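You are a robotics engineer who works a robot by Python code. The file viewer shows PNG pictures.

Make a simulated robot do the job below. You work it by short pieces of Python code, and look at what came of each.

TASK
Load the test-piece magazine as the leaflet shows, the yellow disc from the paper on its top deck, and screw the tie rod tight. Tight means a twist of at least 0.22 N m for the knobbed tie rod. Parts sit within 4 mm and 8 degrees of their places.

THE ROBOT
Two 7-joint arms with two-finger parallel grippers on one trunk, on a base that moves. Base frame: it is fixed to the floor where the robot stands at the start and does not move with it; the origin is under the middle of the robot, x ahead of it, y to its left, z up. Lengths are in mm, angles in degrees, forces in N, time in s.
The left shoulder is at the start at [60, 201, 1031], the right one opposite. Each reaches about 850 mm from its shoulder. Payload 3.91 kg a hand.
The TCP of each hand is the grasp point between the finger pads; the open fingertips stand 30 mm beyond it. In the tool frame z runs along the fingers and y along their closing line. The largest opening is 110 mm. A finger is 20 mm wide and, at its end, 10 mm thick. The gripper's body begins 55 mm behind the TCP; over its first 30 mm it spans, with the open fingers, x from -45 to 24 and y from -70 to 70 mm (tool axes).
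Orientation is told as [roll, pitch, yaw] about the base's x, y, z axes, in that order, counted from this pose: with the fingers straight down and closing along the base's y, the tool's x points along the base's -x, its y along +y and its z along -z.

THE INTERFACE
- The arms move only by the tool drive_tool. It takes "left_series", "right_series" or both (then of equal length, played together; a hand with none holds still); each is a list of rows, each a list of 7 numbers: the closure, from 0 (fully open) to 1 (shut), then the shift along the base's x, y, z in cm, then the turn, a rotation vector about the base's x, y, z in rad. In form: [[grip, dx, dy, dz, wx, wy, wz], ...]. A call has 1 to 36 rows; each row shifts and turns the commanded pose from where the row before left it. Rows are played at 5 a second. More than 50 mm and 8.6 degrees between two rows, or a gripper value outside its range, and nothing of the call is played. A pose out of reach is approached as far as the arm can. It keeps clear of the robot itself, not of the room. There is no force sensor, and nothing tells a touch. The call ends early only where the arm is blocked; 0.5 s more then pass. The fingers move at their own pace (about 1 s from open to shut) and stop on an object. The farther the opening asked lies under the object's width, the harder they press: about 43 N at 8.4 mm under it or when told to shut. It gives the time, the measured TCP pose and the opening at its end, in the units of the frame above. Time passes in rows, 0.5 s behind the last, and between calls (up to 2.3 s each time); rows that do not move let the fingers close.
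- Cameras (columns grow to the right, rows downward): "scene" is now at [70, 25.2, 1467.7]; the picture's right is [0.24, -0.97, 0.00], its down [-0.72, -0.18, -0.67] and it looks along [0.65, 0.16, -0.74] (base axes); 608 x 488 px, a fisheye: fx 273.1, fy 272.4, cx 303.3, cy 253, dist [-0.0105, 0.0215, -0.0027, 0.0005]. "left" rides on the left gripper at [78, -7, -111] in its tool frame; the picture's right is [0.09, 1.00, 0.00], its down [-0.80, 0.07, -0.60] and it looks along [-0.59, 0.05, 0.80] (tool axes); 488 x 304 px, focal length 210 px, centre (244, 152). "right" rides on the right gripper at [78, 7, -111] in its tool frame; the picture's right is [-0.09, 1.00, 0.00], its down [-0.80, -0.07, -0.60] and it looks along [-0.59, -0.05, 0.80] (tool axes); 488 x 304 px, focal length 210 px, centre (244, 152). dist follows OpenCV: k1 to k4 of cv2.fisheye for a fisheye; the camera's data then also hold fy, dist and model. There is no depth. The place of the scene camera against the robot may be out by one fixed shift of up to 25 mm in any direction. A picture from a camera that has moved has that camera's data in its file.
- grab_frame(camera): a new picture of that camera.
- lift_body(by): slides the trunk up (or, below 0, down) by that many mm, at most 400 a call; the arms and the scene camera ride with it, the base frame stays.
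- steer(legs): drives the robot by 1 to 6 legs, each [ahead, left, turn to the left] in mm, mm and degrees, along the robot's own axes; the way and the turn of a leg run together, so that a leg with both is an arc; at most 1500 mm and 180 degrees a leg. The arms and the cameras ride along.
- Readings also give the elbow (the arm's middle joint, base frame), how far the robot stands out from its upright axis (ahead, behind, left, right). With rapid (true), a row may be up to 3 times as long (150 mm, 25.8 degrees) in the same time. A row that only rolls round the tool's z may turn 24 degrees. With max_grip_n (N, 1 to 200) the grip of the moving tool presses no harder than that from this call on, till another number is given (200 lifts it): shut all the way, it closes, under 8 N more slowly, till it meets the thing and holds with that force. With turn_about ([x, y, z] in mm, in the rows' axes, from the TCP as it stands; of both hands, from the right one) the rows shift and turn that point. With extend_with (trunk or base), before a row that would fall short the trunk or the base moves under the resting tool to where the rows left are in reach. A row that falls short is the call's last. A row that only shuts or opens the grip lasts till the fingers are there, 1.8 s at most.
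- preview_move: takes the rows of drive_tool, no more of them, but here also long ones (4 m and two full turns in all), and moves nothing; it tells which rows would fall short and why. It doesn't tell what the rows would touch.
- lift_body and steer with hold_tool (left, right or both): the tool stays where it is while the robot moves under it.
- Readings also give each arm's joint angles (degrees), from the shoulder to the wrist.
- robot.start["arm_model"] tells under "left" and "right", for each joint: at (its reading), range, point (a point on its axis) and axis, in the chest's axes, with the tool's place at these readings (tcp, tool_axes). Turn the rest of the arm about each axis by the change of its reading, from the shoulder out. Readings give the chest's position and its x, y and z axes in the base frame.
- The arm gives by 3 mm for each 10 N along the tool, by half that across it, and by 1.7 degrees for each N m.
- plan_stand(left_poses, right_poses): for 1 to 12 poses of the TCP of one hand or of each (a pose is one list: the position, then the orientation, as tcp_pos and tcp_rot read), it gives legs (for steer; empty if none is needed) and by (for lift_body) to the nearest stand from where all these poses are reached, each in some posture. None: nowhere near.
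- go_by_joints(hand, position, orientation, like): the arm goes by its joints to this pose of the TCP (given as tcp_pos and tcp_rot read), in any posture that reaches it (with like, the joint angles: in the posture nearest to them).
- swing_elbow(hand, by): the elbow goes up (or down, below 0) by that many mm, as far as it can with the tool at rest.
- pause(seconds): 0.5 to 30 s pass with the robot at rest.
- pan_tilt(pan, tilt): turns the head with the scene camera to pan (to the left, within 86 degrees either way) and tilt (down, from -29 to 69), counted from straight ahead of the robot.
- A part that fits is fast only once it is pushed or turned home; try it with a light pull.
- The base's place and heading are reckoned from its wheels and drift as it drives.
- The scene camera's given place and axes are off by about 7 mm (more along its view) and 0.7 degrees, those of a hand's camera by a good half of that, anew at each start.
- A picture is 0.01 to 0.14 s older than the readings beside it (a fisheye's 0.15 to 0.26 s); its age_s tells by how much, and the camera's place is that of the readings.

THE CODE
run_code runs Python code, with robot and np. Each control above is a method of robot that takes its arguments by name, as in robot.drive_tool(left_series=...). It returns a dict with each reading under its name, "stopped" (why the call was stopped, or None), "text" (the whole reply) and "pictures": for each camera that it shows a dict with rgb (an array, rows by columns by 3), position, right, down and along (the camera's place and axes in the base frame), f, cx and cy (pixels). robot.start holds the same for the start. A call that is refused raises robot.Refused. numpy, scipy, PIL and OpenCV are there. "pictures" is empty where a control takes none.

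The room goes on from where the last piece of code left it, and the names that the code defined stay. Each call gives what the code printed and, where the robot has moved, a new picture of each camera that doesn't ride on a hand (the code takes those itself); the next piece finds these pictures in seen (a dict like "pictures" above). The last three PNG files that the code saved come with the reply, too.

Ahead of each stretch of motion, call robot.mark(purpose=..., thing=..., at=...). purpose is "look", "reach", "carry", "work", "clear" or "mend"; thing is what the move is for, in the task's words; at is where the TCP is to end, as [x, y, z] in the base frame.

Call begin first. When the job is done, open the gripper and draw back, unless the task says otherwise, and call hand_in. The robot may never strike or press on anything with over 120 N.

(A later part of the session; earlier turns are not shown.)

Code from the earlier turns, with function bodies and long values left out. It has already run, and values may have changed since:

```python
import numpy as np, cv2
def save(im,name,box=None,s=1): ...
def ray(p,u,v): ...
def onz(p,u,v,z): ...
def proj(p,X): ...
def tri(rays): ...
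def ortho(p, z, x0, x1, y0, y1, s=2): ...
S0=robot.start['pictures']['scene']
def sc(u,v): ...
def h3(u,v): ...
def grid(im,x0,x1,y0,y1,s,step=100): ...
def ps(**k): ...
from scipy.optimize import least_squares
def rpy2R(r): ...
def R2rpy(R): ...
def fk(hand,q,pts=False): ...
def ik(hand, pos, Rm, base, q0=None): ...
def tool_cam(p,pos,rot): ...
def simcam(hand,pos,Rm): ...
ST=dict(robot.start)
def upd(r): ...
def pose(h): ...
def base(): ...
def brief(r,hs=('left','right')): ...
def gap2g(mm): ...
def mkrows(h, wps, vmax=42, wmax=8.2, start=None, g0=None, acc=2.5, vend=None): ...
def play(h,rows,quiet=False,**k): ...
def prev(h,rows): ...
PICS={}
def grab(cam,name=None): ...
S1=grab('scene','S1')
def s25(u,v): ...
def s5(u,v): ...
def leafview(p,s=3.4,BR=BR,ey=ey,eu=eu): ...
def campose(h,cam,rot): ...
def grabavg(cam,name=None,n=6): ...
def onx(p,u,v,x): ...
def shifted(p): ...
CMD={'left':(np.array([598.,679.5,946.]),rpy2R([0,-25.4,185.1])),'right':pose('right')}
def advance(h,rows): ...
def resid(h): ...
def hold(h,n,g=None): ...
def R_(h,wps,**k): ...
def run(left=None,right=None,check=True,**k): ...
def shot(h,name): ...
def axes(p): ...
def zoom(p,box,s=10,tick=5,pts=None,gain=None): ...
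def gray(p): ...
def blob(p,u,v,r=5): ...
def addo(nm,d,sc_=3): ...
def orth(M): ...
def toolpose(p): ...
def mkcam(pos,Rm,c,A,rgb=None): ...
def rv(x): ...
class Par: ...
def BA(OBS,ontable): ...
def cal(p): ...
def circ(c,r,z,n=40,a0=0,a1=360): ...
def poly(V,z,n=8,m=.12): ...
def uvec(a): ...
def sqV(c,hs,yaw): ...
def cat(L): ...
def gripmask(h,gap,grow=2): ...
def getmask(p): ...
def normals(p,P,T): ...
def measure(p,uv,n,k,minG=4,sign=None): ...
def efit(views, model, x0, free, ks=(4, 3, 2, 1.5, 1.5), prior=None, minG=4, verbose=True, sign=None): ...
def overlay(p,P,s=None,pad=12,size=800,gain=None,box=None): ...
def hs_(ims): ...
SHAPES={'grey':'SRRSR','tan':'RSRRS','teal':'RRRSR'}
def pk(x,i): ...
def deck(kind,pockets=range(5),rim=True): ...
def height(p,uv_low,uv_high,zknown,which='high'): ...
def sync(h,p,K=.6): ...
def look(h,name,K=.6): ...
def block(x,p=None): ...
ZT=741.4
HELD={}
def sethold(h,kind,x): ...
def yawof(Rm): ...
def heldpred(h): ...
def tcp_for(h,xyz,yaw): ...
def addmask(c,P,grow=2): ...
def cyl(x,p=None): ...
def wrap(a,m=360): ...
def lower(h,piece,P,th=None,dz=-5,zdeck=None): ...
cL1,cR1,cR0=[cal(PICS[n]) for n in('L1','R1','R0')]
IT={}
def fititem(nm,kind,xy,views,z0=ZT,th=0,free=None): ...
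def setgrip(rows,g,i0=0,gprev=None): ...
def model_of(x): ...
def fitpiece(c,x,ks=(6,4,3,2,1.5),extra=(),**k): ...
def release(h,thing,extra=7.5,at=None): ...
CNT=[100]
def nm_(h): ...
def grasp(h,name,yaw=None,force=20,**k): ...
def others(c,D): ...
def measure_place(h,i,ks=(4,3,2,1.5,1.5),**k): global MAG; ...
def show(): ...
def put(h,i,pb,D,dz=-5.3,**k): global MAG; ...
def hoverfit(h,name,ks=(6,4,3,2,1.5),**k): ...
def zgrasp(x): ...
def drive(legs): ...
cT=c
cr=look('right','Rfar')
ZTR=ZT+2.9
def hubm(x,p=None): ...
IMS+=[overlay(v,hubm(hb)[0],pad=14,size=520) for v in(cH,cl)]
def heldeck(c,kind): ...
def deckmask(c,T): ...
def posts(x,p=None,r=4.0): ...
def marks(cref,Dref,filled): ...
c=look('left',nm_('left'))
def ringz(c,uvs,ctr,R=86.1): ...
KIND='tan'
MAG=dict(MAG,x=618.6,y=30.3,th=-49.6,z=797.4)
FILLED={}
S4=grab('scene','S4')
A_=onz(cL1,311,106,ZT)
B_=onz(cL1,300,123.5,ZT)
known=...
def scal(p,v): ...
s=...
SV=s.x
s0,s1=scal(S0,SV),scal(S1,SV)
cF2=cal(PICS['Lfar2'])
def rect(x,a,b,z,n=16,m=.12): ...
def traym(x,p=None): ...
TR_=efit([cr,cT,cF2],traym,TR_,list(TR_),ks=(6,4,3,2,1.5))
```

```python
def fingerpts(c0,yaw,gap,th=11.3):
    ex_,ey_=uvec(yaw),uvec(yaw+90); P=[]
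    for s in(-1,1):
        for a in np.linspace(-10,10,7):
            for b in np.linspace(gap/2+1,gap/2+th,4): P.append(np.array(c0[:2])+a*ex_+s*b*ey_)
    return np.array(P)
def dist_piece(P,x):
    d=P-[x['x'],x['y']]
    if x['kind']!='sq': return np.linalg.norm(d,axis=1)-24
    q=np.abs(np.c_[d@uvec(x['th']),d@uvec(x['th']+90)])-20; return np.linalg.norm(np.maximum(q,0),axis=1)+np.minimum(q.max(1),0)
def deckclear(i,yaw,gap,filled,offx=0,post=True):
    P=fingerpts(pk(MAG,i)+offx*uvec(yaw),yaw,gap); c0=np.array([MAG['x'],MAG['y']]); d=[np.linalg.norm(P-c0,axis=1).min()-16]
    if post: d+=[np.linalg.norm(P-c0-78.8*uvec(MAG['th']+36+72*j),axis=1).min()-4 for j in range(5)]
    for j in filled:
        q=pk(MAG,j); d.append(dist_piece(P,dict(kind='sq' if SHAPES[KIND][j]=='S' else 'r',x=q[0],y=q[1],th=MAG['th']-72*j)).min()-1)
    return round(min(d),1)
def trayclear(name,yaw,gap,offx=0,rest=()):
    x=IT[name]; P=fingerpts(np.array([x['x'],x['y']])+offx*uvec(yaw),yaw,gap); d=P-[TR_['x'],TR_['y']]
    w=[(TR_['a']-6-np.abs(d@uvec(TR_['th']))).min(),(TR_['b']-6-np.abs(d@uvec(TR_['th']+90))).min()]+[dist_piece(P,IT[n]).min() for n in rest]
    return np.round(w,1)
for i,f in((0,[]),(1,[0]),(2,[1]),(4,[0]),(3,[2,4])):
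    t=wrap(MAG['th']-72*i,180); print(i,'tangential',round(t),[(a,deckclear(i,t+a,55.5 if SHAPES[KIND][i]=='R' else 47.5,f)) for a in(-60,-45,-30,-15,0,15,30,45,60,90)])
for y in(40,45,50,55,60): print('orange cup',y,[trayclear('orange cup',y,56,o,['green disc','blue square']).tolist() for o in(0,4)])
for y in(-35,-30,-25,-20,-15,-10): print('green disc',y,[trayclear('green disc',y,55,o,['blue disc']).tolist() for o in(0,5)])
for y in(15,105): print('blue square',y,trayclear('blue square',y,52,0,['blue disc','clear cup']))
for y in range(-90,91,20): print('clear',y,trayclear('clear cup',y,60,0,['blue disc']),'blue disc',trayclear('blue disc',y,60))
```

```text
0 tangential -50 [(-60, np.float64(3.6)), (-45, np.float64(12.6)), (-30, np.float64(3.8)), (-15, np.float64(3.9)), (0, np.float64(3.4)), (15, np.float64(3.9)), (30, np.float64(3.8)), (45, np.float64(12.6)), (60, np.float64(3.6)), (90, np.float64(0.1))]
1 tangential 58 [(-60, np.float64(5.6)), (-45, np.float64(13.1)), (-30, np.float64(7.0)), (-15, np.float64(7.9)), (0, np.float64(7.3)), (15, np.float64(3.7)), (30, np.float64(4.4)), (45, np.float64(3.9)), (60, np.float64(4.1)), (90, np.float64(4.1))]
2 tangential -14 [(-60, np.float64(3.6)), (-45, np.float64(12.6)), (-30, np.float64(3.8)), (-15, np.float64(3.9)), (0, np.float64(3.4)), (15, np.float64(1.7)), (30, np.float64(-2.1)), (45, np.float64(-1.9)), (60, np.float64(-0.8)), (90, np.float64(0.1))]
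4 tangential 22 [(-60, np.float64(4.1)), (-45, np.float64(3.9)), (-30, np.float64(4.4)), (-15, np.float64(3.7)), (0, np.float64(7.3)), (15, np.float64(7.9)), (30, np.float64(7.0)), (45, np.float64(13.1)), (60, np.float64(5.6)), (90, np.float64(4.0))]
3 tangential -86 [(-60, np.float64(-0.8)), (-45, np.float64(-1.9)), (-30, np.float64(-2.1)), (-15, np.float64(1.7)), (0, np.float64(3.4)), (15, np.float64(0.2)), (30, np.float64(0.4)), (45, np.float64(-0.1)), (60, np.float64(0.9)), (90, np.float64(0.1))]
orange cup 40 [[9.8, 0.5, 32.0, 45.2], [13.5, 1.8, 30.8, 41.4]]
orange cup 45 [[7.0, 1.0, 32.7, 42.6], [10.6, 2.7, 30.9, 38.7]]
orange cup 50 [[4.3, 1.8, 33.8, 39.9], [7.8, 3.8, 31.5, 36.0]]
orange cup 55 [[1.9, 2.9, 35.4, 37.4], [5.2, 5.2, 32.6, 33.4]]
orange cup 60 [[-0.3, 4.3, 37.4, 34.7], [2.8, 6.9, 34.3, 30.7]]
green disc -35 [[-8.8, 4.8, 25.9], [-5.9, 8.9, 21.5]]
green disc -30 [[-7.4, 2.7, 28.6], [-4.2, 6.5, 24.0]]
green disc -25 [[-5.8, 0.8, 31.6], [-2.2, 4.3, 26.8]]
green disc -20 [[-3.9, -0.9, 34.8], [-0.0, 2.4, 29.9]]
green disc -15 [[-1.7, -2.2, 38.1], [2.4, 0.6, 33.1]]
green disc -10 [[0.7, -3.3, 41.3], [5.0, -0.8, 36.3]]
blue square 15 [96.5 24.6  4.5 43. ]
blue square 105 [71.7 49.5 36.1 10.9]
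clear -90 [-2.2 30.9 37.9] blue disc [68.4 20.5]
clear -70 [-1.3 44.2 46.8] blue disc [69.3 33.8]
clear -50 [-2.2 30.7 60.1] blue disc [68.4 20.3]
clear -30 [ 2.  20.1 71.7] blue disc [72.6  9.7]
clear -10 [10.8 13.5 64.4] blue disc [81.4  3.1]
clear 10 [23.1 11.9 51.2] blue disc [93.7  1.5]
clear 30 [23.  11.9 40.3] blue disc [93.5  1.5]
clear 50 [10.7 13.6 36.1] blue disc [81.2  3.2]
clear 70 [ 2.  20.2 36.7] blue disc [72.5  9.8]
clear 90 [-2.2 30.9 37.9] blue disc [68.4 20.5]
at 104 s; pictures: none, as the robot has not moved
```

```python
IT['white square']=dict(kind='sq',x=651.,y=823.,th=-13,hs=20,h=20,z0=ZT)
x=IT['white square']; hovL=np.array([x['x'],x['y'],zgrasp(x)+36])
lrows=setgrip(R_('left',[([690,560,880],[0,0,45]),([660,770,862],[0,0,72]),(hovL,[0,0,77])]),gap2g(62),2)
x=IT['orange cup']; hovR=np.r_[np.array([x['x'],x['y']])+3*uvec(55),zgrasp(x)+32]
rrows=R_('right',[(hovR+[-14,-35,36],[0,0,47]),(hovR,[0,0,55])],vmax=30)
robot.mark(purpose='reach',thing='orange cup and white square',at=[x['x'],x['y'],zgrasp(x)])
run(left=lrows,right=rrows)
cl=hoverfit('left','white square'); c=hoverfit('right','orange cup'); show()
B=(760,960,-130,130); save(grid(ortho(c,763.5,*B,s=4),*B,4,20),'b.png')
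TR2=efit([c],traym,TR_,['x','y','th'],ks=(4,3,2,1.5))
```

```text
t 108.7 rows 17 stopped None base [260.7, 151.2, 0.0] chest [264.8, 147.0, 1129.7]
  left [649.8, 820.7, 814.3] [0.1, -0.2, 76.8] gap 61.5 q [59.0, 59.3, 7.8, 52.4, -22.5, 53.3, 32.0] res [-1.2 -2.3 -1. ] [ 0.22  0.05 -0.2 ]
  right [851.7, -40.6, 816.1] [-0.4, 0.2, 55.0] gap 56.1 q [7.9, 69.2, 9.9, 68.5, -41.1, 48.5, -30.1] res [-1.  -0.3  1.9] [-0.39 -0.21  0.  ]
x=650.6(0.1) y=824.0(0.1) th=-13.8(0.4) | n [38] med 0.18
x=650.6(0.1) y=824.0(0.2) th=-13.8(0.4) h=20.0(0.6) hs=20.0(0.1) | n [38] med 0.20
x=850.8(0.1) y=-43.2(0.1) | n [33] med 0.28
x=850.6(0.2) y=-42.9(0.2) h=19.0(0.7) r=24.0(0.1) | n [44] med 0.14
x=907.8(0.1) y=24.5(0.2) th=20.1(0.1) | n [18] med 0.10
at 109 s; pictures: scene, a.png, b.png
```

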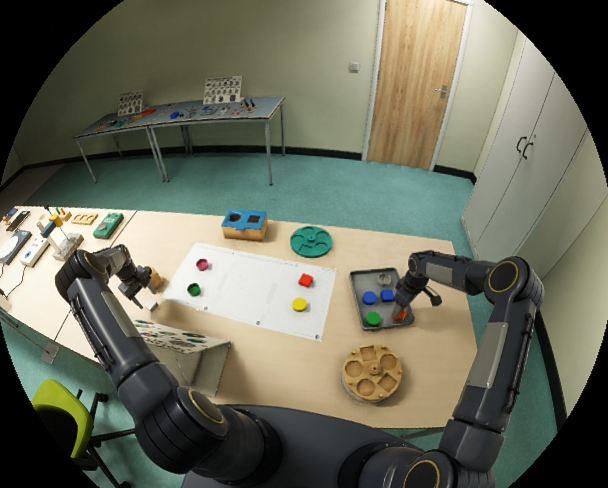

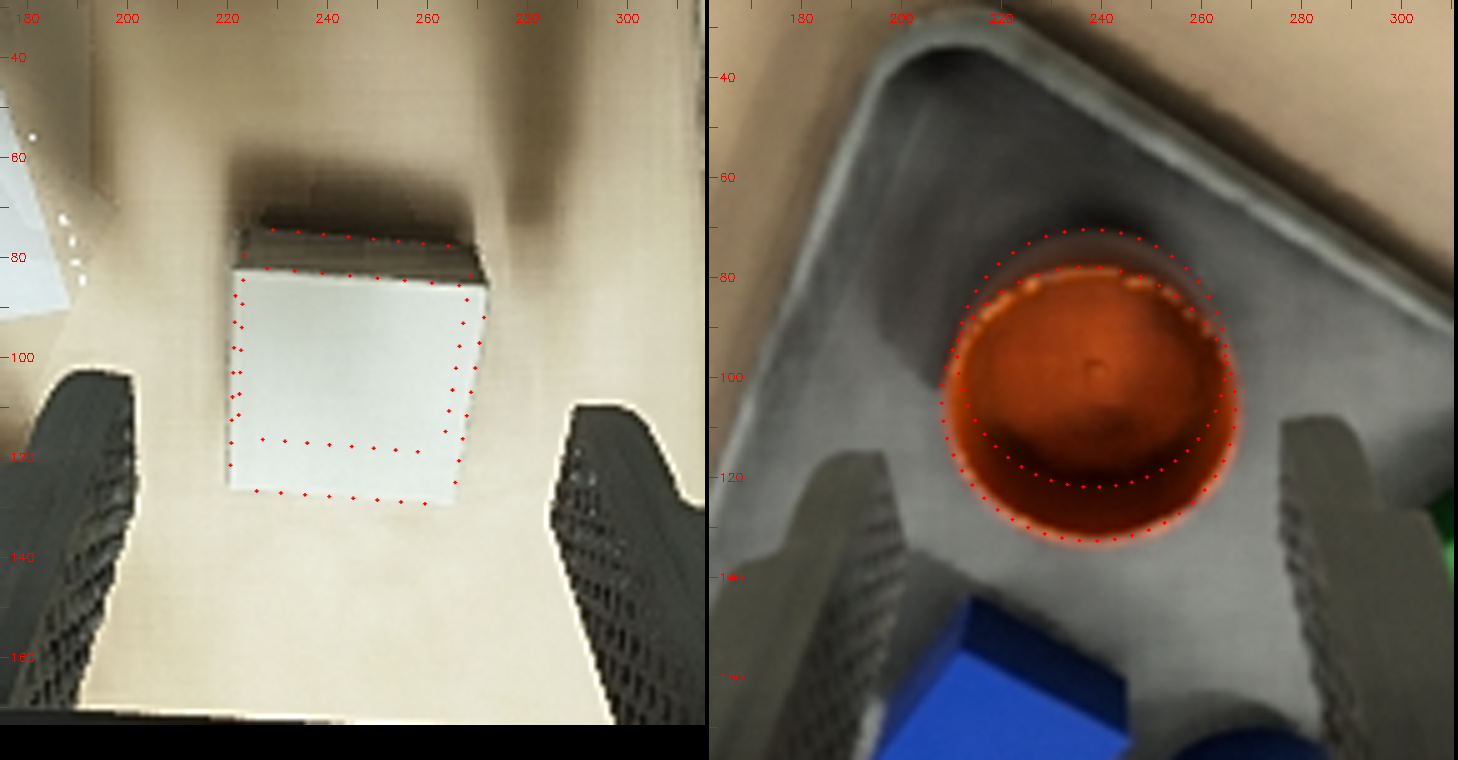

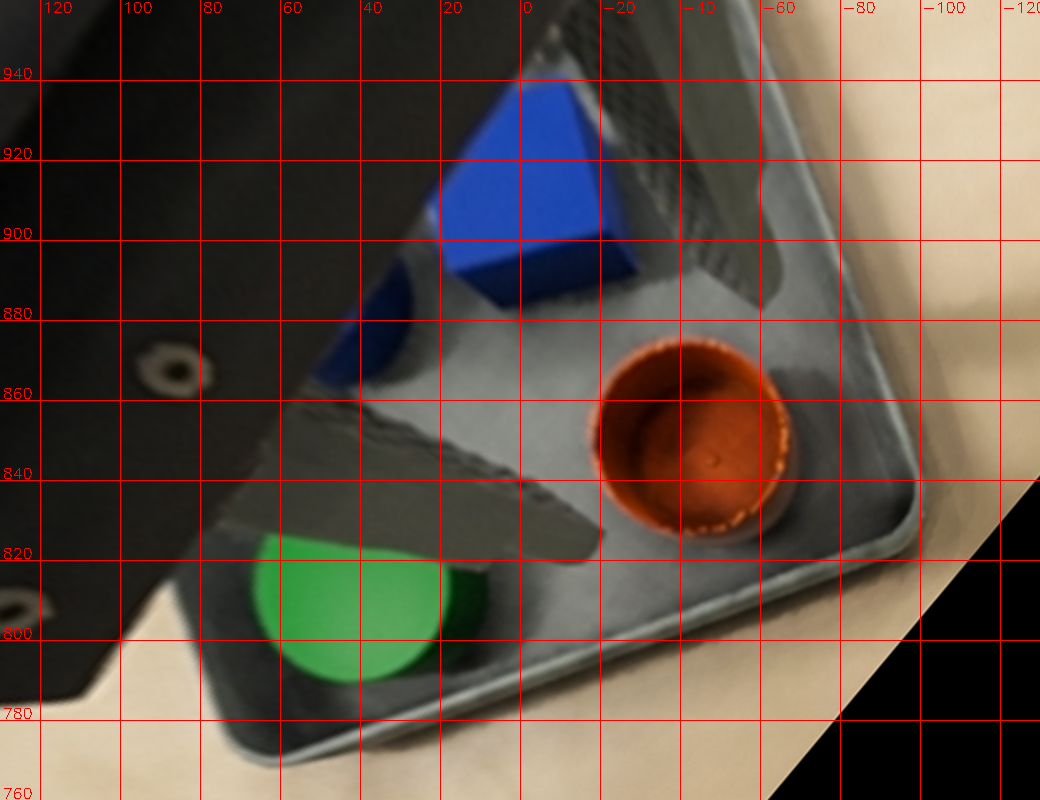

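```python
def grasp(spec,force=20):
    # spec: {hand:(name,yaw,offx)}
    rows={}; X={}
    for h,(name,yaw,offx) in spec.items():
        x=IT[name]; y0=yawof(CMD[h][1]) if yaw is None else yaw
        if x['kind']=='sq': y0+=wrap(x['th']-y0,90)
        end=np.r_[np.array([x['x'],x['y']])+offx*uvec(y0),zgrasp(x)]
        rows[h]=R_(h,[(end+[0,0,17],[0,0,y0]),(end,[0,0,y0])],vmax=16,acc=1.5,vend=2)
    robot.mark(purpose='reach',thing=' and '.join(s[0] for s in spec.values()),at=end.round().tolist())
    run(**rows)
    for h,(name,_,_) in spec.items():
        x=IT[name]; c=look(h,nm_(h)); X[h]=xn=fitpiece(c,x,(3,2,1.5))
        if np.hypot(xn['x']-x['x'],xn['y']-x['y'])>3: save(c['rgb'],'a.png',None,3); raise RuntimeError('piece not where expected '+h)
    run(**{h:hold(h,1,1.0) for h in spec},max_grip_n=force)
    for h,(name,_,_) in spec.items(): inhand(h,name,X[h])
def inhand(h,name,xn):
    c=look(h,nm_(h)); w=40 if xn['kind']=='sq' else 48
    if abs(ST[h+'_finger_gap']-w)>3.5: save(c['rgb'],'a.png',None,3); raise RuntimeError('gap '+h)
    Rm=CMD[h][1]; d=np.array([xn['x'],xn['y'],0])-CMD[h][0]; d[2]=0; d-=Rm[:,1]*(d@Rm[:,1]); xn=dict(xn,x=CMD[h][0][0]+d[0],y=CMD[h][0][1]+d[1])
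    if xn['kind']=='sq': xn['th']=xn['th']+wrap(yawof(Rm)-xn['th'],90)
    xn=fitpiece(c,xn,(2,1.5,1.5),prior=dict(x=(xn['x'],1.),y=(xn['y'],1.))); sethold(h,xn['kind'],xn); HELD[h]['name']=name
    IMS.append(overlay(c,model_of(xn)(xn)[0],pad=25,size=500))
for k in('orange cup','clear cup'): IT[k].update(r=24.1)
IT['orange cup']=fitpiece(c,IT['orange cup'],(2,1.5))
grasp({'left':('white square',None,0),'right':('orange cup',55,2.5)}); show()
```

```text
x=850.6(0.1) y=-43.2(0.1) | n [39] med 0.28
t 109.9 rows 4 stopped None base [260.7, 151.2, 0.0] chest [265.0, 147.0, 1129.7]
  left [652.3, 824.0, 778.3] [0.3, -0.1, 76.4] gap 61.5 q [59.4, 64.9, 7.6, 47.4, -22.4, 52.6, 30.4] res [ 1.7  0.  -1. ] [0.17 0.27 0.24]
  right [853.8, -41.2, 781.8] [0.1, 0.0, 55.0] gap 56.1 q [9.0, 73.8, 9.3, 65.2, -41.3, 46.6, -31.0] res [ 1.7 -0.1 -0.4] [0.06 0.08 0.  ]
x=650.3(0.1) y=822.5(0.1) th=-14.1(0.5) | n [30] med 0.26
x=849.6(0.1) y=-42.0(0.1) | n [40] med 0.09
t 111.8 rows 1 stopped None base [260.7, 151.2, 0.0] chest [264.8, 147.0, 1129.7]
  left [651.3, 824.2, 778.4] [-0.2, -0.1, 76.3] gap 40.3 q [59.7, 64.8, 7.8, 47.6, -22.1, 52.3, 30.1] res [-0.1  0.1 -0.3] [ 0.01 -0.3  -0.01]
  right [852.1, -41.4, 783.6] [-0.3, 0.0, 55.0] gap 47.1 q [8.8, 73.4, 9.1, 65.8, -41.5, 46.3, -30.7] res [-0.8 -0.2  1.8] [-0.19 -0.3   0.01]
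x=650.8(0.3) y=821.8(0.1) th=-13.6(0.6) | n [23] med 0.25
in hand [ 2.4 -0.4 37. ] 0.1
x=851.1(0.1) y=-43.4(0.1) | n [40] med 0.22
in hand [ 2.7 -0.1 38.5] 35.0
at 112 s; pictures: scene, a.png
```

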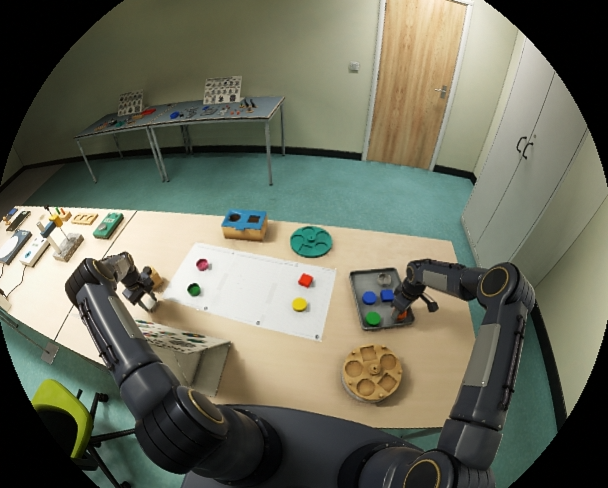

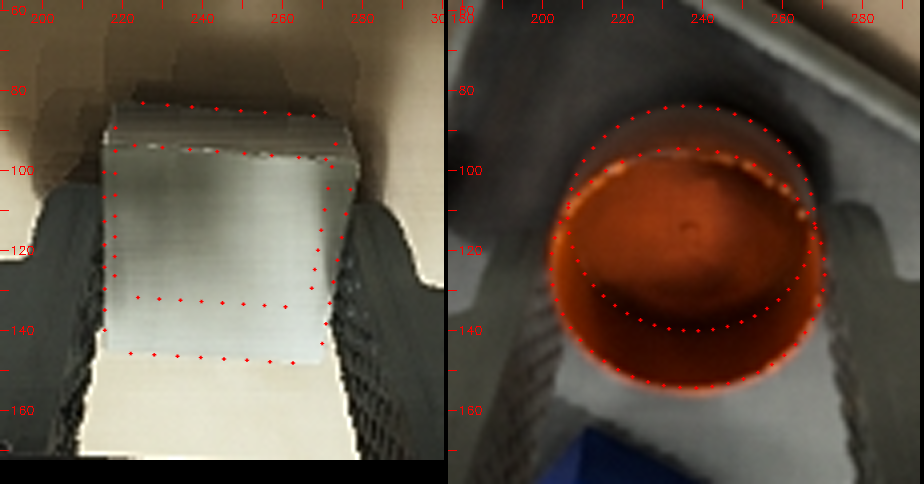

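```python
print([(y,deckclear(0,y,55,[],2.7)) for y in(75,80,85,90,95)])
yaw=86; tgt=tcp_for('right',[*pk(MAG,0),MAG['z']+23],yaw); q0=CMD['right'][0]; p0=CMD['left'][0]
rrows=R_('right',[(q0+[0,0,38],[0,0,55]),(q0+[-45,5,88],[0,0,63]),(tgt+[35,-4,20],[0,0,yaw-3]),(tgt,[0,0,yaw])],vmax=34)
lrows=R_('left',[(p0+[2,-3,38],[0,0,76]),(p0+[14,-80,90],[0,0,74]),([675,520,890],[0,0,66]),([635,300,892],[0,0,60])])
robot.mark(purpose='carry',thing='orange cup',at=(tgt-[0,0,28]).round().tolist())
run(left=lrows,right=rrows)
pb,D=measure_place('right',0)
efit([others(addmask(cal(PICS['R%d'%CNT[0]]),cyl(pb)[0]),D)],deck('tan'),D,['x','y','z'],ks=(2,1.5)); show()
```

```text
[(75, np.float64(3.7)), (80, np.float64(6.7)), (85, np.float64(10.0)), (90, np.float64(6.9)), (95, np.float64(4.1))]
t 116.3 rows 17 stopped None base [260.7, 151.2, 0.0] chest [263.1, 145.9, 1128.5]
  left [634.7, 298.7, 891.2] [0.1, 0.0, 60.2] gap 40.3 q [-11.4, 41.8, -5.8, 121.9, -41.9, 24.7, 106.5] res [-0.3 -1.3 -0.8] [0.05 0.09 0.2 ]
  right [653.1, -9.6, 857.9] [0.1, -0.1, 85.9] gap 47.1 q [0.4, 48.2, 4.7, 117.4, -58.2, 27.9, -27.9] res [-1.3 -0.6 -1. ] [ 0.11  0.09 -0.1 ]
x=653.5(0.2) y=-12.2(0.1) | n [26] med 0.24
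slip 0.4 -0.2
x=618.5(0.1) y=29.9(0.1) th=-49.9(0.1) | n [107] med 0.27
deck moved -0.1 -0.4 pocket-piece [ 0.4 -0.1]
x=618.6(0.1) y=29.8(0.1) z=797.8(0.2) | n [103] med 0.24
at 116 s; pictures: scene, a.png
```

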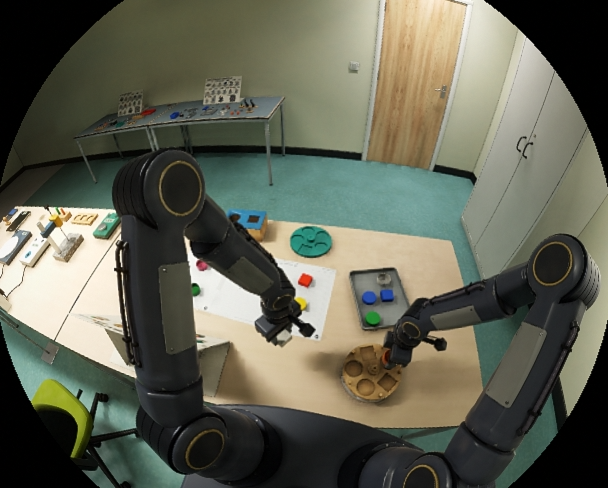

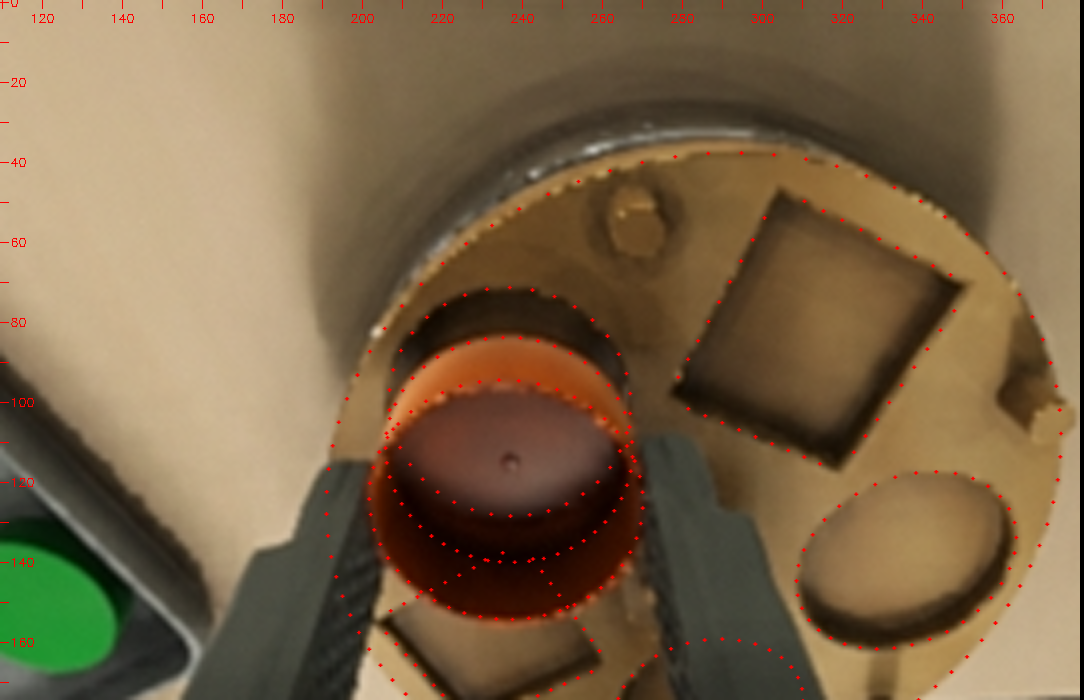

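```python
MAG['z']=797.6; D['z']=797.6
put('right',0,pb,D,dz=-5.3)
q0=CMD['right'][0]; x=IT['blue square']; hovR=np.array([x['x'],x['y'],zgrasp(x)+32])
rrows=setgrip(R_('right',[(q0+[0,0,28],[0,0,85]),(q0+[50,-5,50],[0,0,72]),(hovR+[-25,-2,34],[0,0,24]),(hovR,[0,0,15])]),gap2g(50),3)
yaw=wrap(MAG['th']-72+180); tgt=tcp_for('left',[*pk(MAG,1),MAG['z']+24],yaw)
lrows=hold('left',7)+R_('left',[(tgt+[3,50,28],[0,0,yaw]),(tgt,[0,0,yaw])])
robot.mark(purpose='carry',thing='white square',at=(tgt-[0,0,29]).round().tolist())
run(left=lrows,right=rrows)
IMS.clear(); pb,D=measure_place('left',1); c=hoverfit('right','blue square',(4,3,2,1.5)); IMS[-1]=cv2.resize(IMS[-1],None,fx=.75,fy=.75); show()
```

```text
correct [  0.3  -0.  -28. ] 0
t 117.8 rows 5 stopped None base [260.7, 151.2, 0.0] chest [264.3, 147.1, 1127.5]
  right [654.0, -9.2, 831.1] [0.1, -0.1, 86.0] gap 47.1 q [-0.2, 52.8, 2.0, 115.9, -62.5, 24.4, -24.2] res [0.4 0.2 0.3] [0.11 0.09 0.04]
x=653.9(0.1) y=-12.2(0.1) | n [37] med 0.25
slip 0.3
t 118.5 rows 1 stopped None base [260.7, 151.2, 0.0] chest [264.3, 147.1, 1127.5]
  right [653.7, -8.8, 830.8] [0.2, -0.1, 85.9] gap 55.0 q [-0.3, 52.8, 2.0, 115.9, -62.5, 24.5, -24.1] res [-0.2  0.5 -0.1] [ 0.04  0.1  -0.09]
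x=653.6(0.1) y=-12.1(0.1) | n [35] med 0.21
seated off [-0.4  0.2]
t 123.1 rows 17 stopped None base [260.7, 151.2, 0.0] chest [264.9, 145.6, 1128.2]
  left [590.7, -15.1, 856.8] [-0.2, 0.2, 58.5] gap 40.3 q [-46.2, 70.8, 4.9, 91.6, -30.7, 36.8, 134.6] res [ 0.3 -0.6 -1.8] [-0.28 -0.07  0.27]
  right [917.1, 6.7, 814.0] [-0.1, 0.2, 15.3] gap 50.1 q [-0.8, 81.3, 3.5, 42.6, -27.6, 59.8, 1.0] res [ 1.2  2.8 -0.2] [-0.15  0.17  0.3 ]
x=589.7(0.2) y=-17.1(0.2) th=-31.4(0.6) | n [21] med 0.20
slip 0.0 0.2
x=618.0(0.1) y=30.5(0.1) th=-50.4(0.2) | n [59] med 0.42
deck moved -0.5 0.4 pocket-piece [-1.2  1.1]
x=915.6(0.1) y=2.5(0.1) th=14.2(0.7) | n [23] med 0.19
x=915.8(0.6) y=2.9(0.1) th=14.4(0.8) h=19.6(1.5) hs=20.4(0.2) | n [26] med 0.26
at 123 s; pictures: scene, a.png
```

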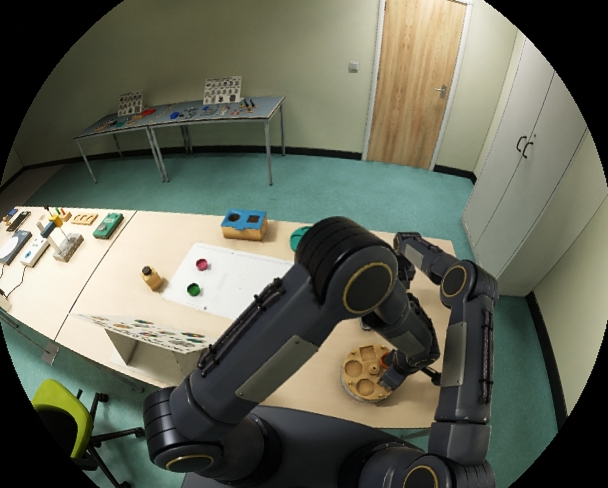

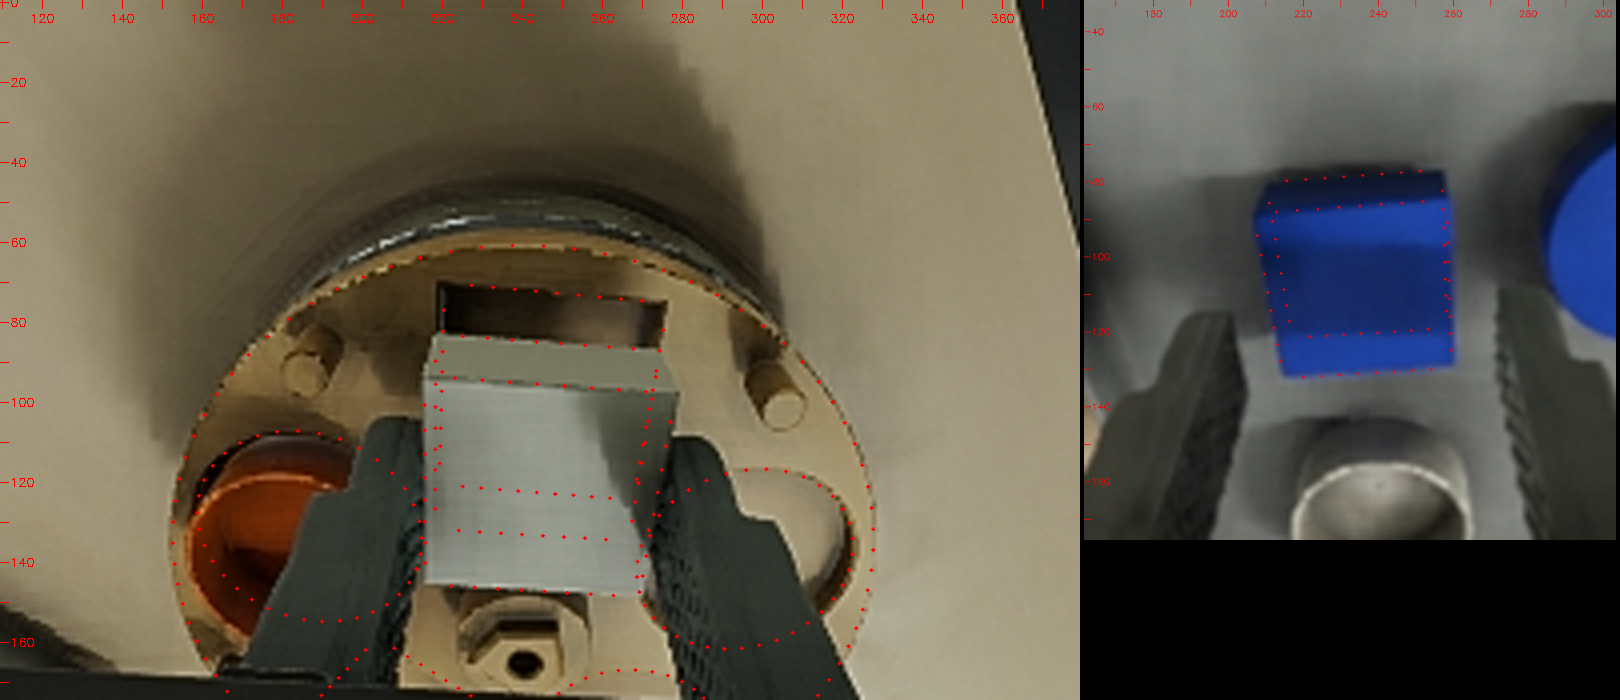

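```python
put('left',1,pb,D,dz=-5.3)
grasp({'right':('blue square',None,0)})
p0=CMD['left'][0]; q0=CMD['right'][0]
lrows=R_('left',[(p0+[0,0,28],[0,0,58]),(p0+[5,55,58],[0,0,55]),([720,335,895],[0,0,30])])
yaw=wrap(MAG['th']-288); tgt=tcp_for('right',[*pk(MAG,4),MAG['z']+24],yaw)
rrows=hold('right',2)+R_('right',[(q0+[0,0,38],[0,0,15]),(q0+[-45,6,90],[0,0,16]),(tgt+[38,-6,22],[0,0,yaw-1]),(tgt,[0,0,yaw])],vmax=34)
robot.mark(purpose='carry',thing='blue square',at=(tgt-[0,0,29]).round().tolist())
run(left=lrows,right=rrows)
IMS.pop(); pb,D=measure_place('right',4); show()
```

```text
correct [ -1.1   1.  -28.7] -0.7
t 124.6 rows 5 stopped None base [260.7, 151.2, 0.0] chest [265.0, 145.5, 1128.2]
  left [588.1, -14.2, 827.3] [0.4, -0.2, 57.6] gap 40.3 q [-46.4, 74.8, 3.7, 90.3, -31.2, 34.5, 134.2] res [-1.3 -0.2 -2. ] [ 0.38  0.23 -0.13]
x=588.0(0.3) y=-16.3(0.2) th=-30.9(0.8) | n [23] med 0.39
slip 0.3
t 126.1 rows 1 stopped None base [260.7, 151.2, 0.0] chest [265.0, 145.5, 1128.2]
  left [589.4, -14.2, 829.4] [0.4, -0.2, 57.6] gap 48.5 q [-46.4, 74.8, 3.7, 90.5, -31.2, 34.4, 134.2] res [ 0.7 -0.1  0.8] [ 0.16  0.1  -0.05]
x=587.9(0.1) y=-16.4(0.1) th=-31.4(0.5) | n [31] med 0.29
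seated off [-0.6 -0.3]
t 127.1 rows 4 stopped None base [260.7, 151.2, 0.0] chest [265.0, 145.5, 1128.2]
  right [915.8, 2.7, 782.6] [-0.3, -0.1, 14.1] gap 50.1 q [0.2, 85.0, 2.7, 40.3, -27.7, 57.6, 1.6] res [0.2 0.2 0.4] [-0.27 -0.17 -0.14]
x=915.2(0.1) y=3.4(0.2) th=15.2(0.5) | n [21] med 0.16
t 128.4 rows 1 stopped None base [260.7, 151.2, 0.0] chest [264.9, 145.5, 1128.2]
  right [916.1, 1.7, 782.3] [0.0, 0.0, 14.1] gap 40.2 q [0.4, 85.1, 2.9, 40.1, -27.6, 57.8, 1.3] res [ 0.6 -0.9  0.4] [ 0.12  0.07 -0.1 ]
x=915.5(0.3) y=2.3(1.0) th=14.5(0.5) | n [17] med 0.18
in hand [ 0.2  0.  38.2] 0.3
t 132.3 rows 14 stopped None base [260.7, 151.2, 0.0] chest [264.9, 146.9, 1129.2]
  left [720.6, 334.4, 896.5] [-0.3, -0.2, 30.0] gap 48.4 q [5.1, 44.9, 7.2, 105.0, -43.1, 38.2, 66.1] res [ 0.6 -0.6  1.5] [-0.16 -0.32 -0.  ]
  right [671.1, 48.8, 861.4] [-0.3, 0.0, 22.0] gap 40.2 q [-16.6, 52.7, -4.8, 111.4, -39.1, 25.8, 28.3] res [ 1.7 -2.2  1.6] [-0.28 -0.11  0.07]
x=670.0(0.1) y=49.8(0.3) th=21.5(0.5) | n [17] med 0.09
slip -0.1 -0.0
x=617.6(0.1) y=31.0(0.1) th=-50.6(0.2) | n [70] med 0.20
deck moved -0.5 0.7 pocket-piece [-1.1  1.4]
at 132 s; pictures: scene, a.png
```

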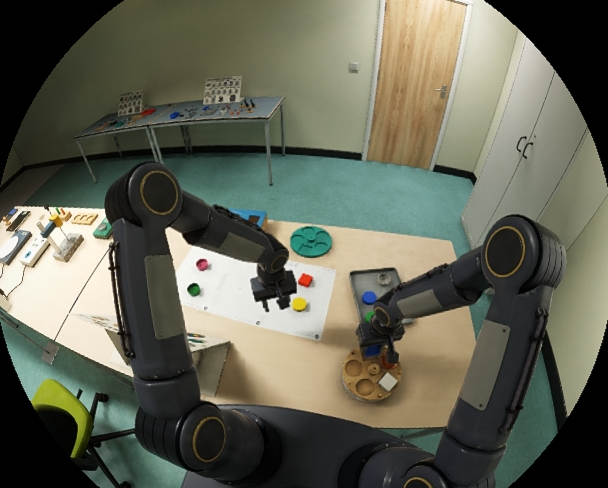

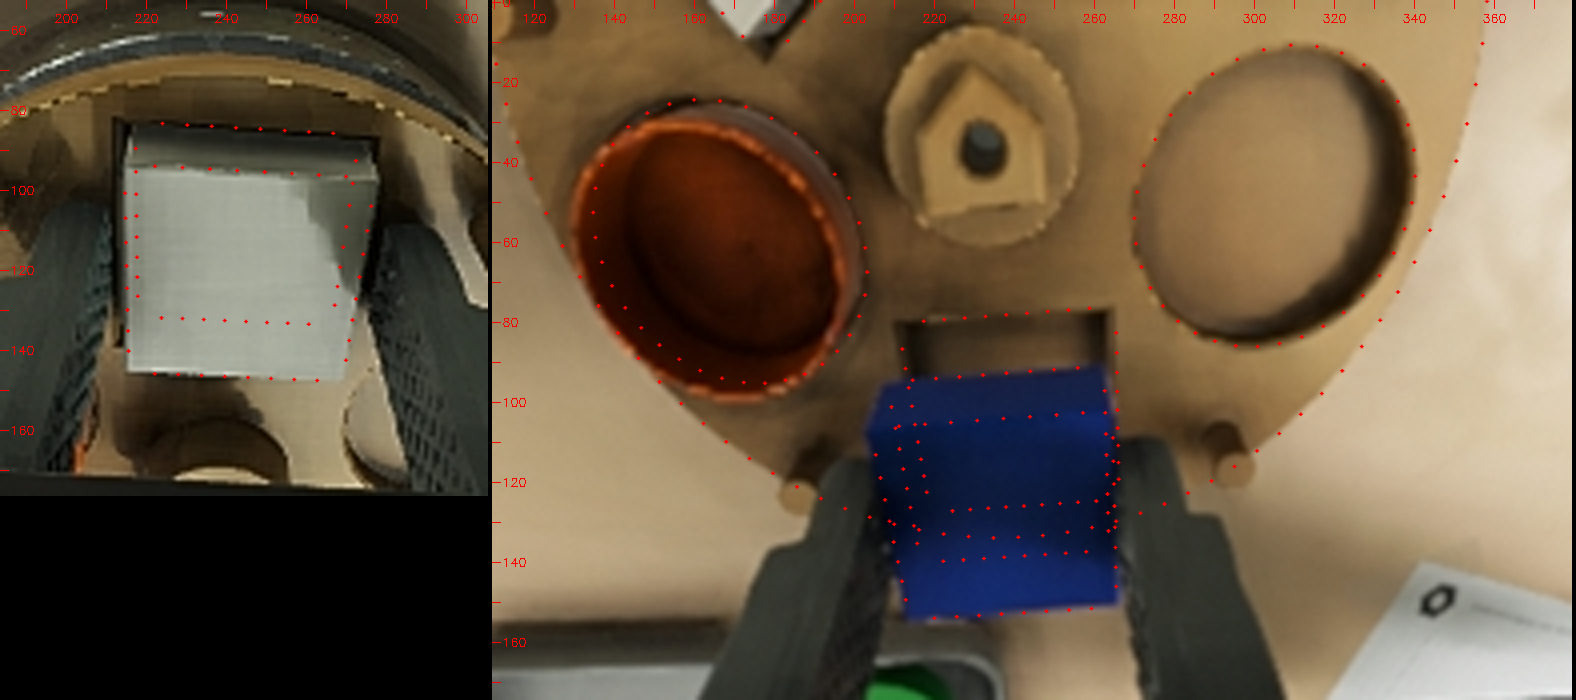

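```python
put('right',4,pb,D,dz=-5.3)
q0=CMD['right'][0]; x=IT['green disc']; hovR=np.r_[np.array([x['x'],x['y']])+3.5*uvec(-17),zgrasp(x)+34]
robot.mark(purpose='reach',thing='green disc',at=[x['x'],x['y'],zgrasp(x)])
rrows=setgrip(R_('right',[(q0+[0,0,27],[0,0,21]),(q0+[55,-2,36],[0,0,8]),(hovR+[-12,0,30],[0,0,-13]),(hovR,[0,0,-17])],vmax=32),gap2g(56),3)
run(right=rrows)
IT['green disc'].update(r=24.2,h=15)
c=hoverfit('right','green disc',(4,3,2,1.5)); show()
B=(750,900,-30,120); save(grid(ortho(c,763.5,*B,s=5),*B,5,20),'b.png')
```

```text
correct [ -1.    1.3 -29.9] 0.1
t 133.5 rows 5 stopped None base [260.7, 151.2, 0.0] chest [264.9, 147.1, 1129.2]
  right [668.1, 50.9, 829.2] [-0.3, 0.0, 22.0] gap 40.2 q [-17.3, 57.9, -7.4, 110.4, -40.5, 21.1, 30.1] res [-1.1 -0.3 -1.3] [-0.28 -0.11 -0.11]
x=668.5(0.2) y=50.3(0.3) th=21.4(0.6) | n [21] med 0.24
slip 0.5
t 134.3 rows 1 stopped None base [260.7, 151.2, 0.0] chest [264.9, 147.0, 1129.2]
  right [668.3, 49.5, 830.4] [-0.3, 0.1, 22.0] gap 47.4 q [-17.2, 57.8, -7.3, 110.4, -40.5, 21.3, 30.1] res [-0.4 -1.4  0.2] [-0.18  0.03 -0.04]
x=667.7(0.1) y=50.5(0.2) th=20.7(0.6) | n [23] med 0.21
seated off [-1.3 -0.7]
t 136.5 rows 9 stopped None base [260.7, 151.2, 0.0] chest [265.2, 147.0, 1129.2]
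  right [818.4, 44.9, 813.2] [0.1, -0.1, -17.2] gap 56.7 q [-10.4, 69.7, -6.5, 75.4, -21.6, 39.8, 42.5] res [ 0.6 -0.6 -0.7] [ 0.07 -0.12 -0.2 ]
x=814.4(0.1) y=45.0(0.1) | n [31] med 0.20
x=814.5(0.2) y=44.4(0.1) h=15.3(0.7) r=24.6(0.1) | n [47] med 0.13
at 137 s; pictures: scene, a.png, b.png
```

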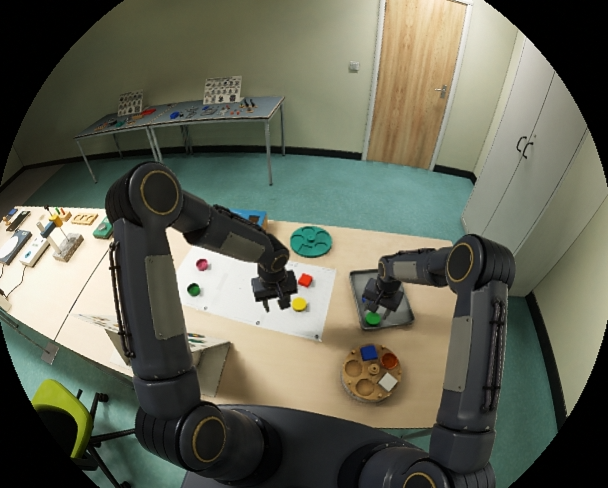

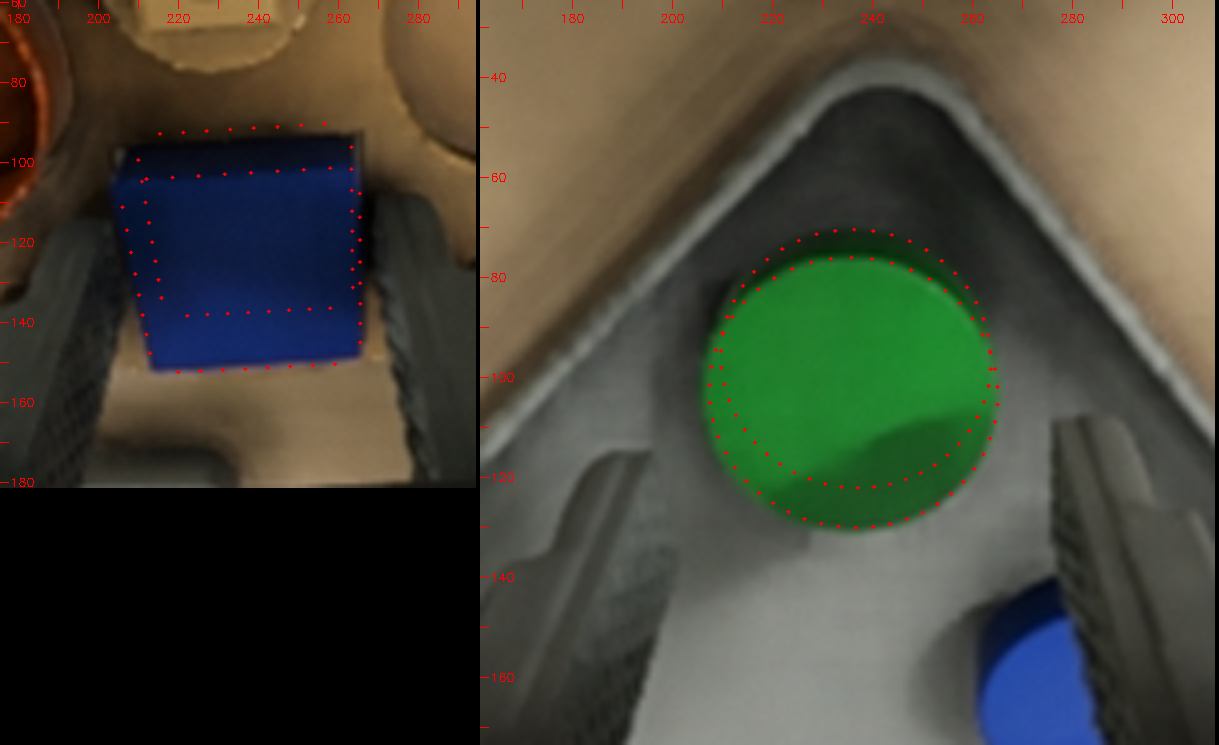

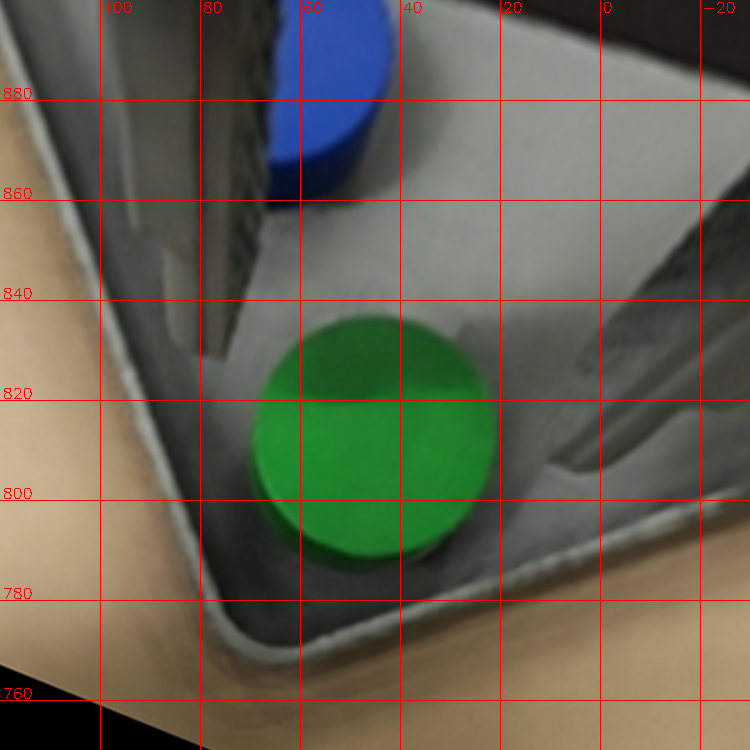

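```python
IT['green disc']=fitpiece(c,dict(IT['green disc'],r=24.5),(2,1.5))
opts=[(y,deckclear(2,y,55,[1],5)) for y in range(-70,10,5)]; print(opts)
grasp({'right':('green disc',-20,5)})
ox=HELD['right']['off'][0]
yaw=max([(deckclear(2,y,55,[1],ox)-abs(y+20)*.06,y) for y in range(-65,1,2)])[1]; print('yaw',yaw,deckclear(2,yaw,55,[1],ox))
q0=CMD['right'][0]; tgt=tcp_for('right',[*pk(MAG,2),MAG['z']+26],yaw)
robot.mark(purpose='carry',thing='green disc',at=(tgt-[0,0,30]).round().tolist())
run(right=R_('right',[(q0+[0,0,38],[0,0,-20]),(q0+[-50,0,96],[0,0,-20+(yaw+20)*.3]),(tgt+[42,0,20],[0,0,yaw]),(tgt,[0,0,yaw])],vmax=34))
pb,D=measure_place('right',2); show()
```

```text
x=814.6(0.1) y=44.5(0.1) | n [42] med 0.16
[(-70, np.float64(1.4)), (-65, np.float64(4.3)), (-60, np.float64(7.5)), (-55, np.float64(4.8)), (-50, np.float64(2.3)), (-45, np.float64(1.6)), (-40, np.float64(2.7)), (-35, np.float64(3.6)), (-30, np.float64(4.2)), (-25, np.float64(4.5)), (-20, np.float64(4.2)), (-15, np.float64(4.2)), (-10, np.float64(2.8)), (-5, np.float64(0.3)), (0, np.float64(-2.0)), (5, np.float64(-4.1))]
t 137.6 rows 4 stopped None base [260.7, 151.2, 0.0] chest [265.3, 147.0, 1129.3]
  right [820.1, 42.9, 778.5] [0.0, 0.1, -19.9] gap 56.7 q [-8.9, 74.4, -6.8, 72.4, -22.1, 37.8, 45.0] res [ 0.8  0.1 -1.4] [0.03 0.09 0.1 ]
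x=814.3(0.1) y=45.1(0.1) | n [40] med 0.22
t 139.0 rows 1 stopped None base [260.7, 151.2, 0.0] chest [265.2, 147.0, 1129.3]
  right [820.0, 43.2, 778.9] [0.1, 0.0, -19.9] gap 48.2 q [-9.0, 74.3, -6.8, 72.6, -22.1, 37.6, 45.1] res [ 0.7  0.1 -0.6] [ 0.04 -0.08  0.09]
x=814.6(0.1) y=45.3(0.1) | n [35] med 0.20
in hand [ 5.3  0.2 35.4] 20.0
yaw -59 7.1
t 141.9 rows 12 stopped None base [260.7, 151.2, 0.0] chest [264.7, 147.0, 1129.0]
  right [566.5, 40.2, 858.8] [-0.4, 0.0, -58.8] gap 48.2 q [-36.3, 52.9, -22.6, 131.2, -9.6, 5.9, 89.5] res [-0.5  0.4 -0.2] [-0.21  0.34  0.2 ]
x=564.6(0.2) y=44.6(0.1) | n [13] med 0.15
slip 0.1 0.1
x=618.2(0.1) y=30.9(0.1) th=-50.6(0.2) | n [59] med 0.30
deck moved 0.4 0.1 pocket-piece [0.3 0.2]
at 142 s; pictures: scene, a.png
```

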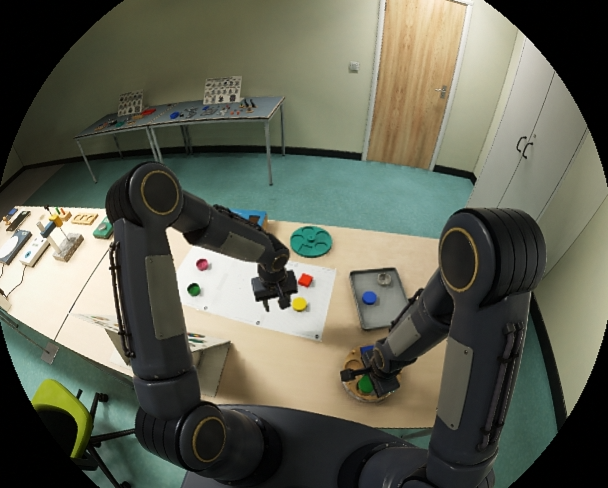

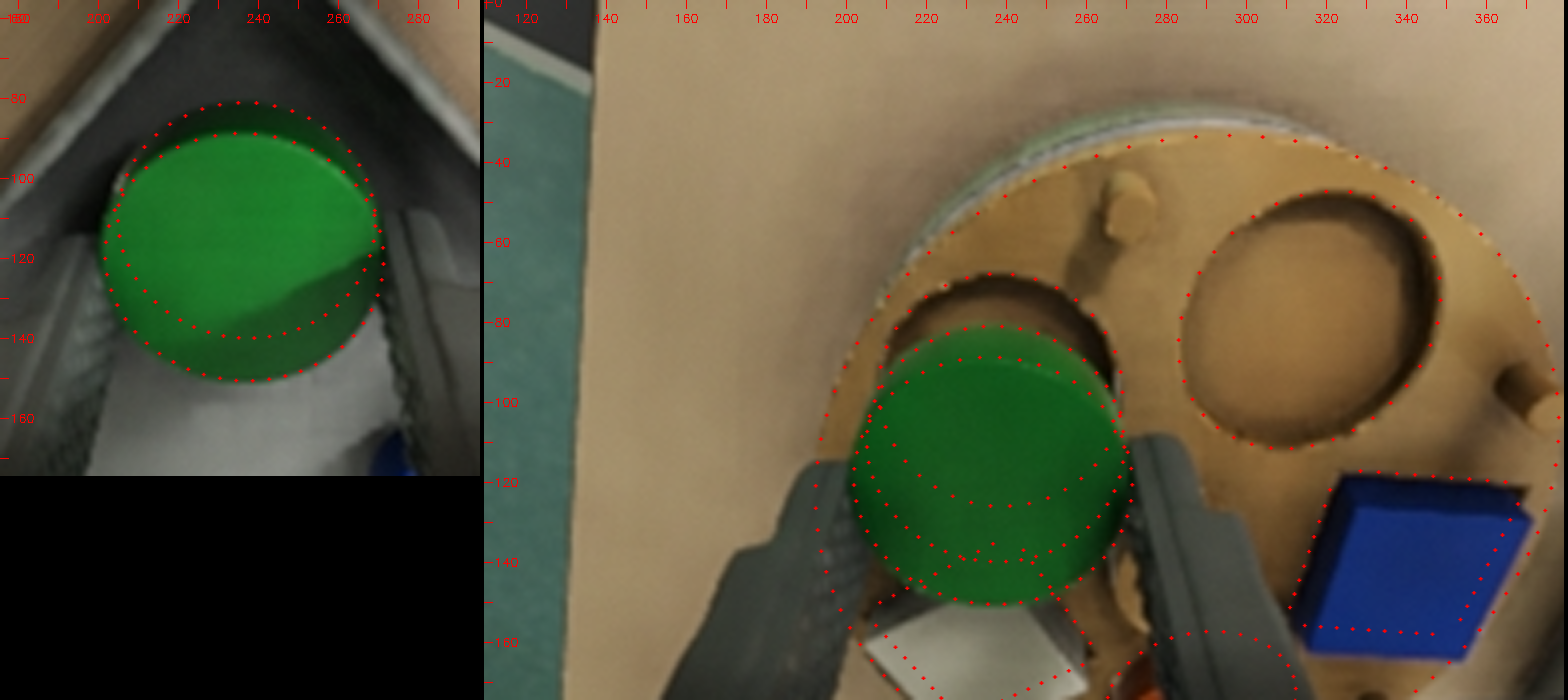

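```python
Sn=scal(grab('scene','S5'),SV)
TEAL=dict(MAG,x=1122.,y=325.,th=26.,z=754.5)
Sm=dict(scal(S1,SV)); TEAL=efit([Sm],deck('teal'),TEAL,['x','y','th'],ks=(3,2,1.5)); im=overlay(Sm,deck('teal')(TEAL)[0],size=600)
efit([cr],deck('teal'),TEAL,['x','y'],ks=(3,2,1.5))
put('right',2,pb,D,dz=-4.8)
q0=CMD['right'][0]
rrows=setgrip(R_('right',[(q0+[0,0,27],[0,0,-58]),(q0+[60,-4,46],[0,0,-36]),([IT['clear cup']['x']-190,IT['clear cup']['y'],850],[0,0,20])]),gap2g(62),3)
lrows=setgrip(R_('left',[([TEAL['x']-190,TEAL['y'],850],[0,0,91])]),gap2g(58))
robot.mark(purpose='reach',thing='clear cup and teal deck',at=[IT['clear cup']['x'],IT['clear cup']['y'],782])
run(left=lrows,right=rrows)
drive([[192,0,0]])
IMS.append(im); show()
cl=look('left',nm_('left')); c=look('right',nm_('right')); save(hs_([zoom(cl,(110,0,380,180),3,0),zoom(c,(110,0,380,180),3,0)]),'b.png')
```

```text
x=1112.3(0.5) y=323.9(0.4) th=20.8(0.6) | n [148] med 0.32
x=1113.1(0.5) y=321.8(0.4) | n [62] med 0.49
correct [  0.2   0.2 -30.7] 0
t 143.3 rows 5 stopped None base [260.7, 151.1, 0.0] chest [264.6, 146.9, 1129.0]
  right [566.5, 39.7, 829.8] [0.0, -0.2, -59.0] gap 48.2 q [-34.5, 59.3, -22.0, 129.8, -8.9, 0.2, 89.4] res [-0.9 -0.3  1.6] [-0.17 -0.1  -0.08]
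x=564.9(0.2) y=45.4(0.1) | n [20] med 0.15
slip 0.7
t 144.1 rows 1 stopped None base [260.7, 151.2, 0.0] chest [264.5, 147.2, 1128.9]
  right [566.7, 40.2, 828.1] [0.0, -0.1, -58.8] gap 55.4 q [-34.4, 59.7, -21.9, 129.8, -8.9, -0.1, 89.4] res [-0.3  0.1 -0.9] [-0.    0.05  0.13]
x=565.7(0.2) y=44.2(0.2) | n [17] med 0.28
seated off [ 0.8 -0.6]
t 147.2 rows 13 stopped None base [260.7, 151.2, 0.0] chest [264.7, 146.8, 1128.0]
  left [922.3, 325.5, 850.7] [-0.2, 0.2, 91.0] gap 58.3 q [0.7, 75.6, 1.3, 45.1, -24.5, 61.1, 102.8] res [-0.   1.6  0.7] [-0.2 -0.2  0. ]
  right [795.3, 19.9, 849.6] [0.0, 0.4, 20.1] gap 62.5 q [-3.0, 61.2, 3.9, 84.3, -36.1, 42.5, 13.6] res [-1.  -0.6 -0.4] [-0.14  0.38  0.1 ]
t=149.1 stopped=None base=[451.2, 145.1, -0.0] chestz=1128.5
 left [1111.4, 323.0, 849.5] [-0.2, 0.1, 90.7] gap 58.3 q [0.7, 75.7, 1.3, 45.0, -24.5, 61.2, 102.8] elbow [836.7, 380.6, 1206.3]
 right [985.8, 19.5, 848.8] [0.0, 0.2, 19.9] gap 62.5 q [-3.0, 61.1, 3.9, 84.3, -36.1, 42.4, 13.7] elbow [806.7, -96.7, 1286.3]
left rode [189.5  -1.7  -0.2]
right rode [189.4  -1.2  -0.2]
at 149 s; pictures: scene, a.png, b.png
```

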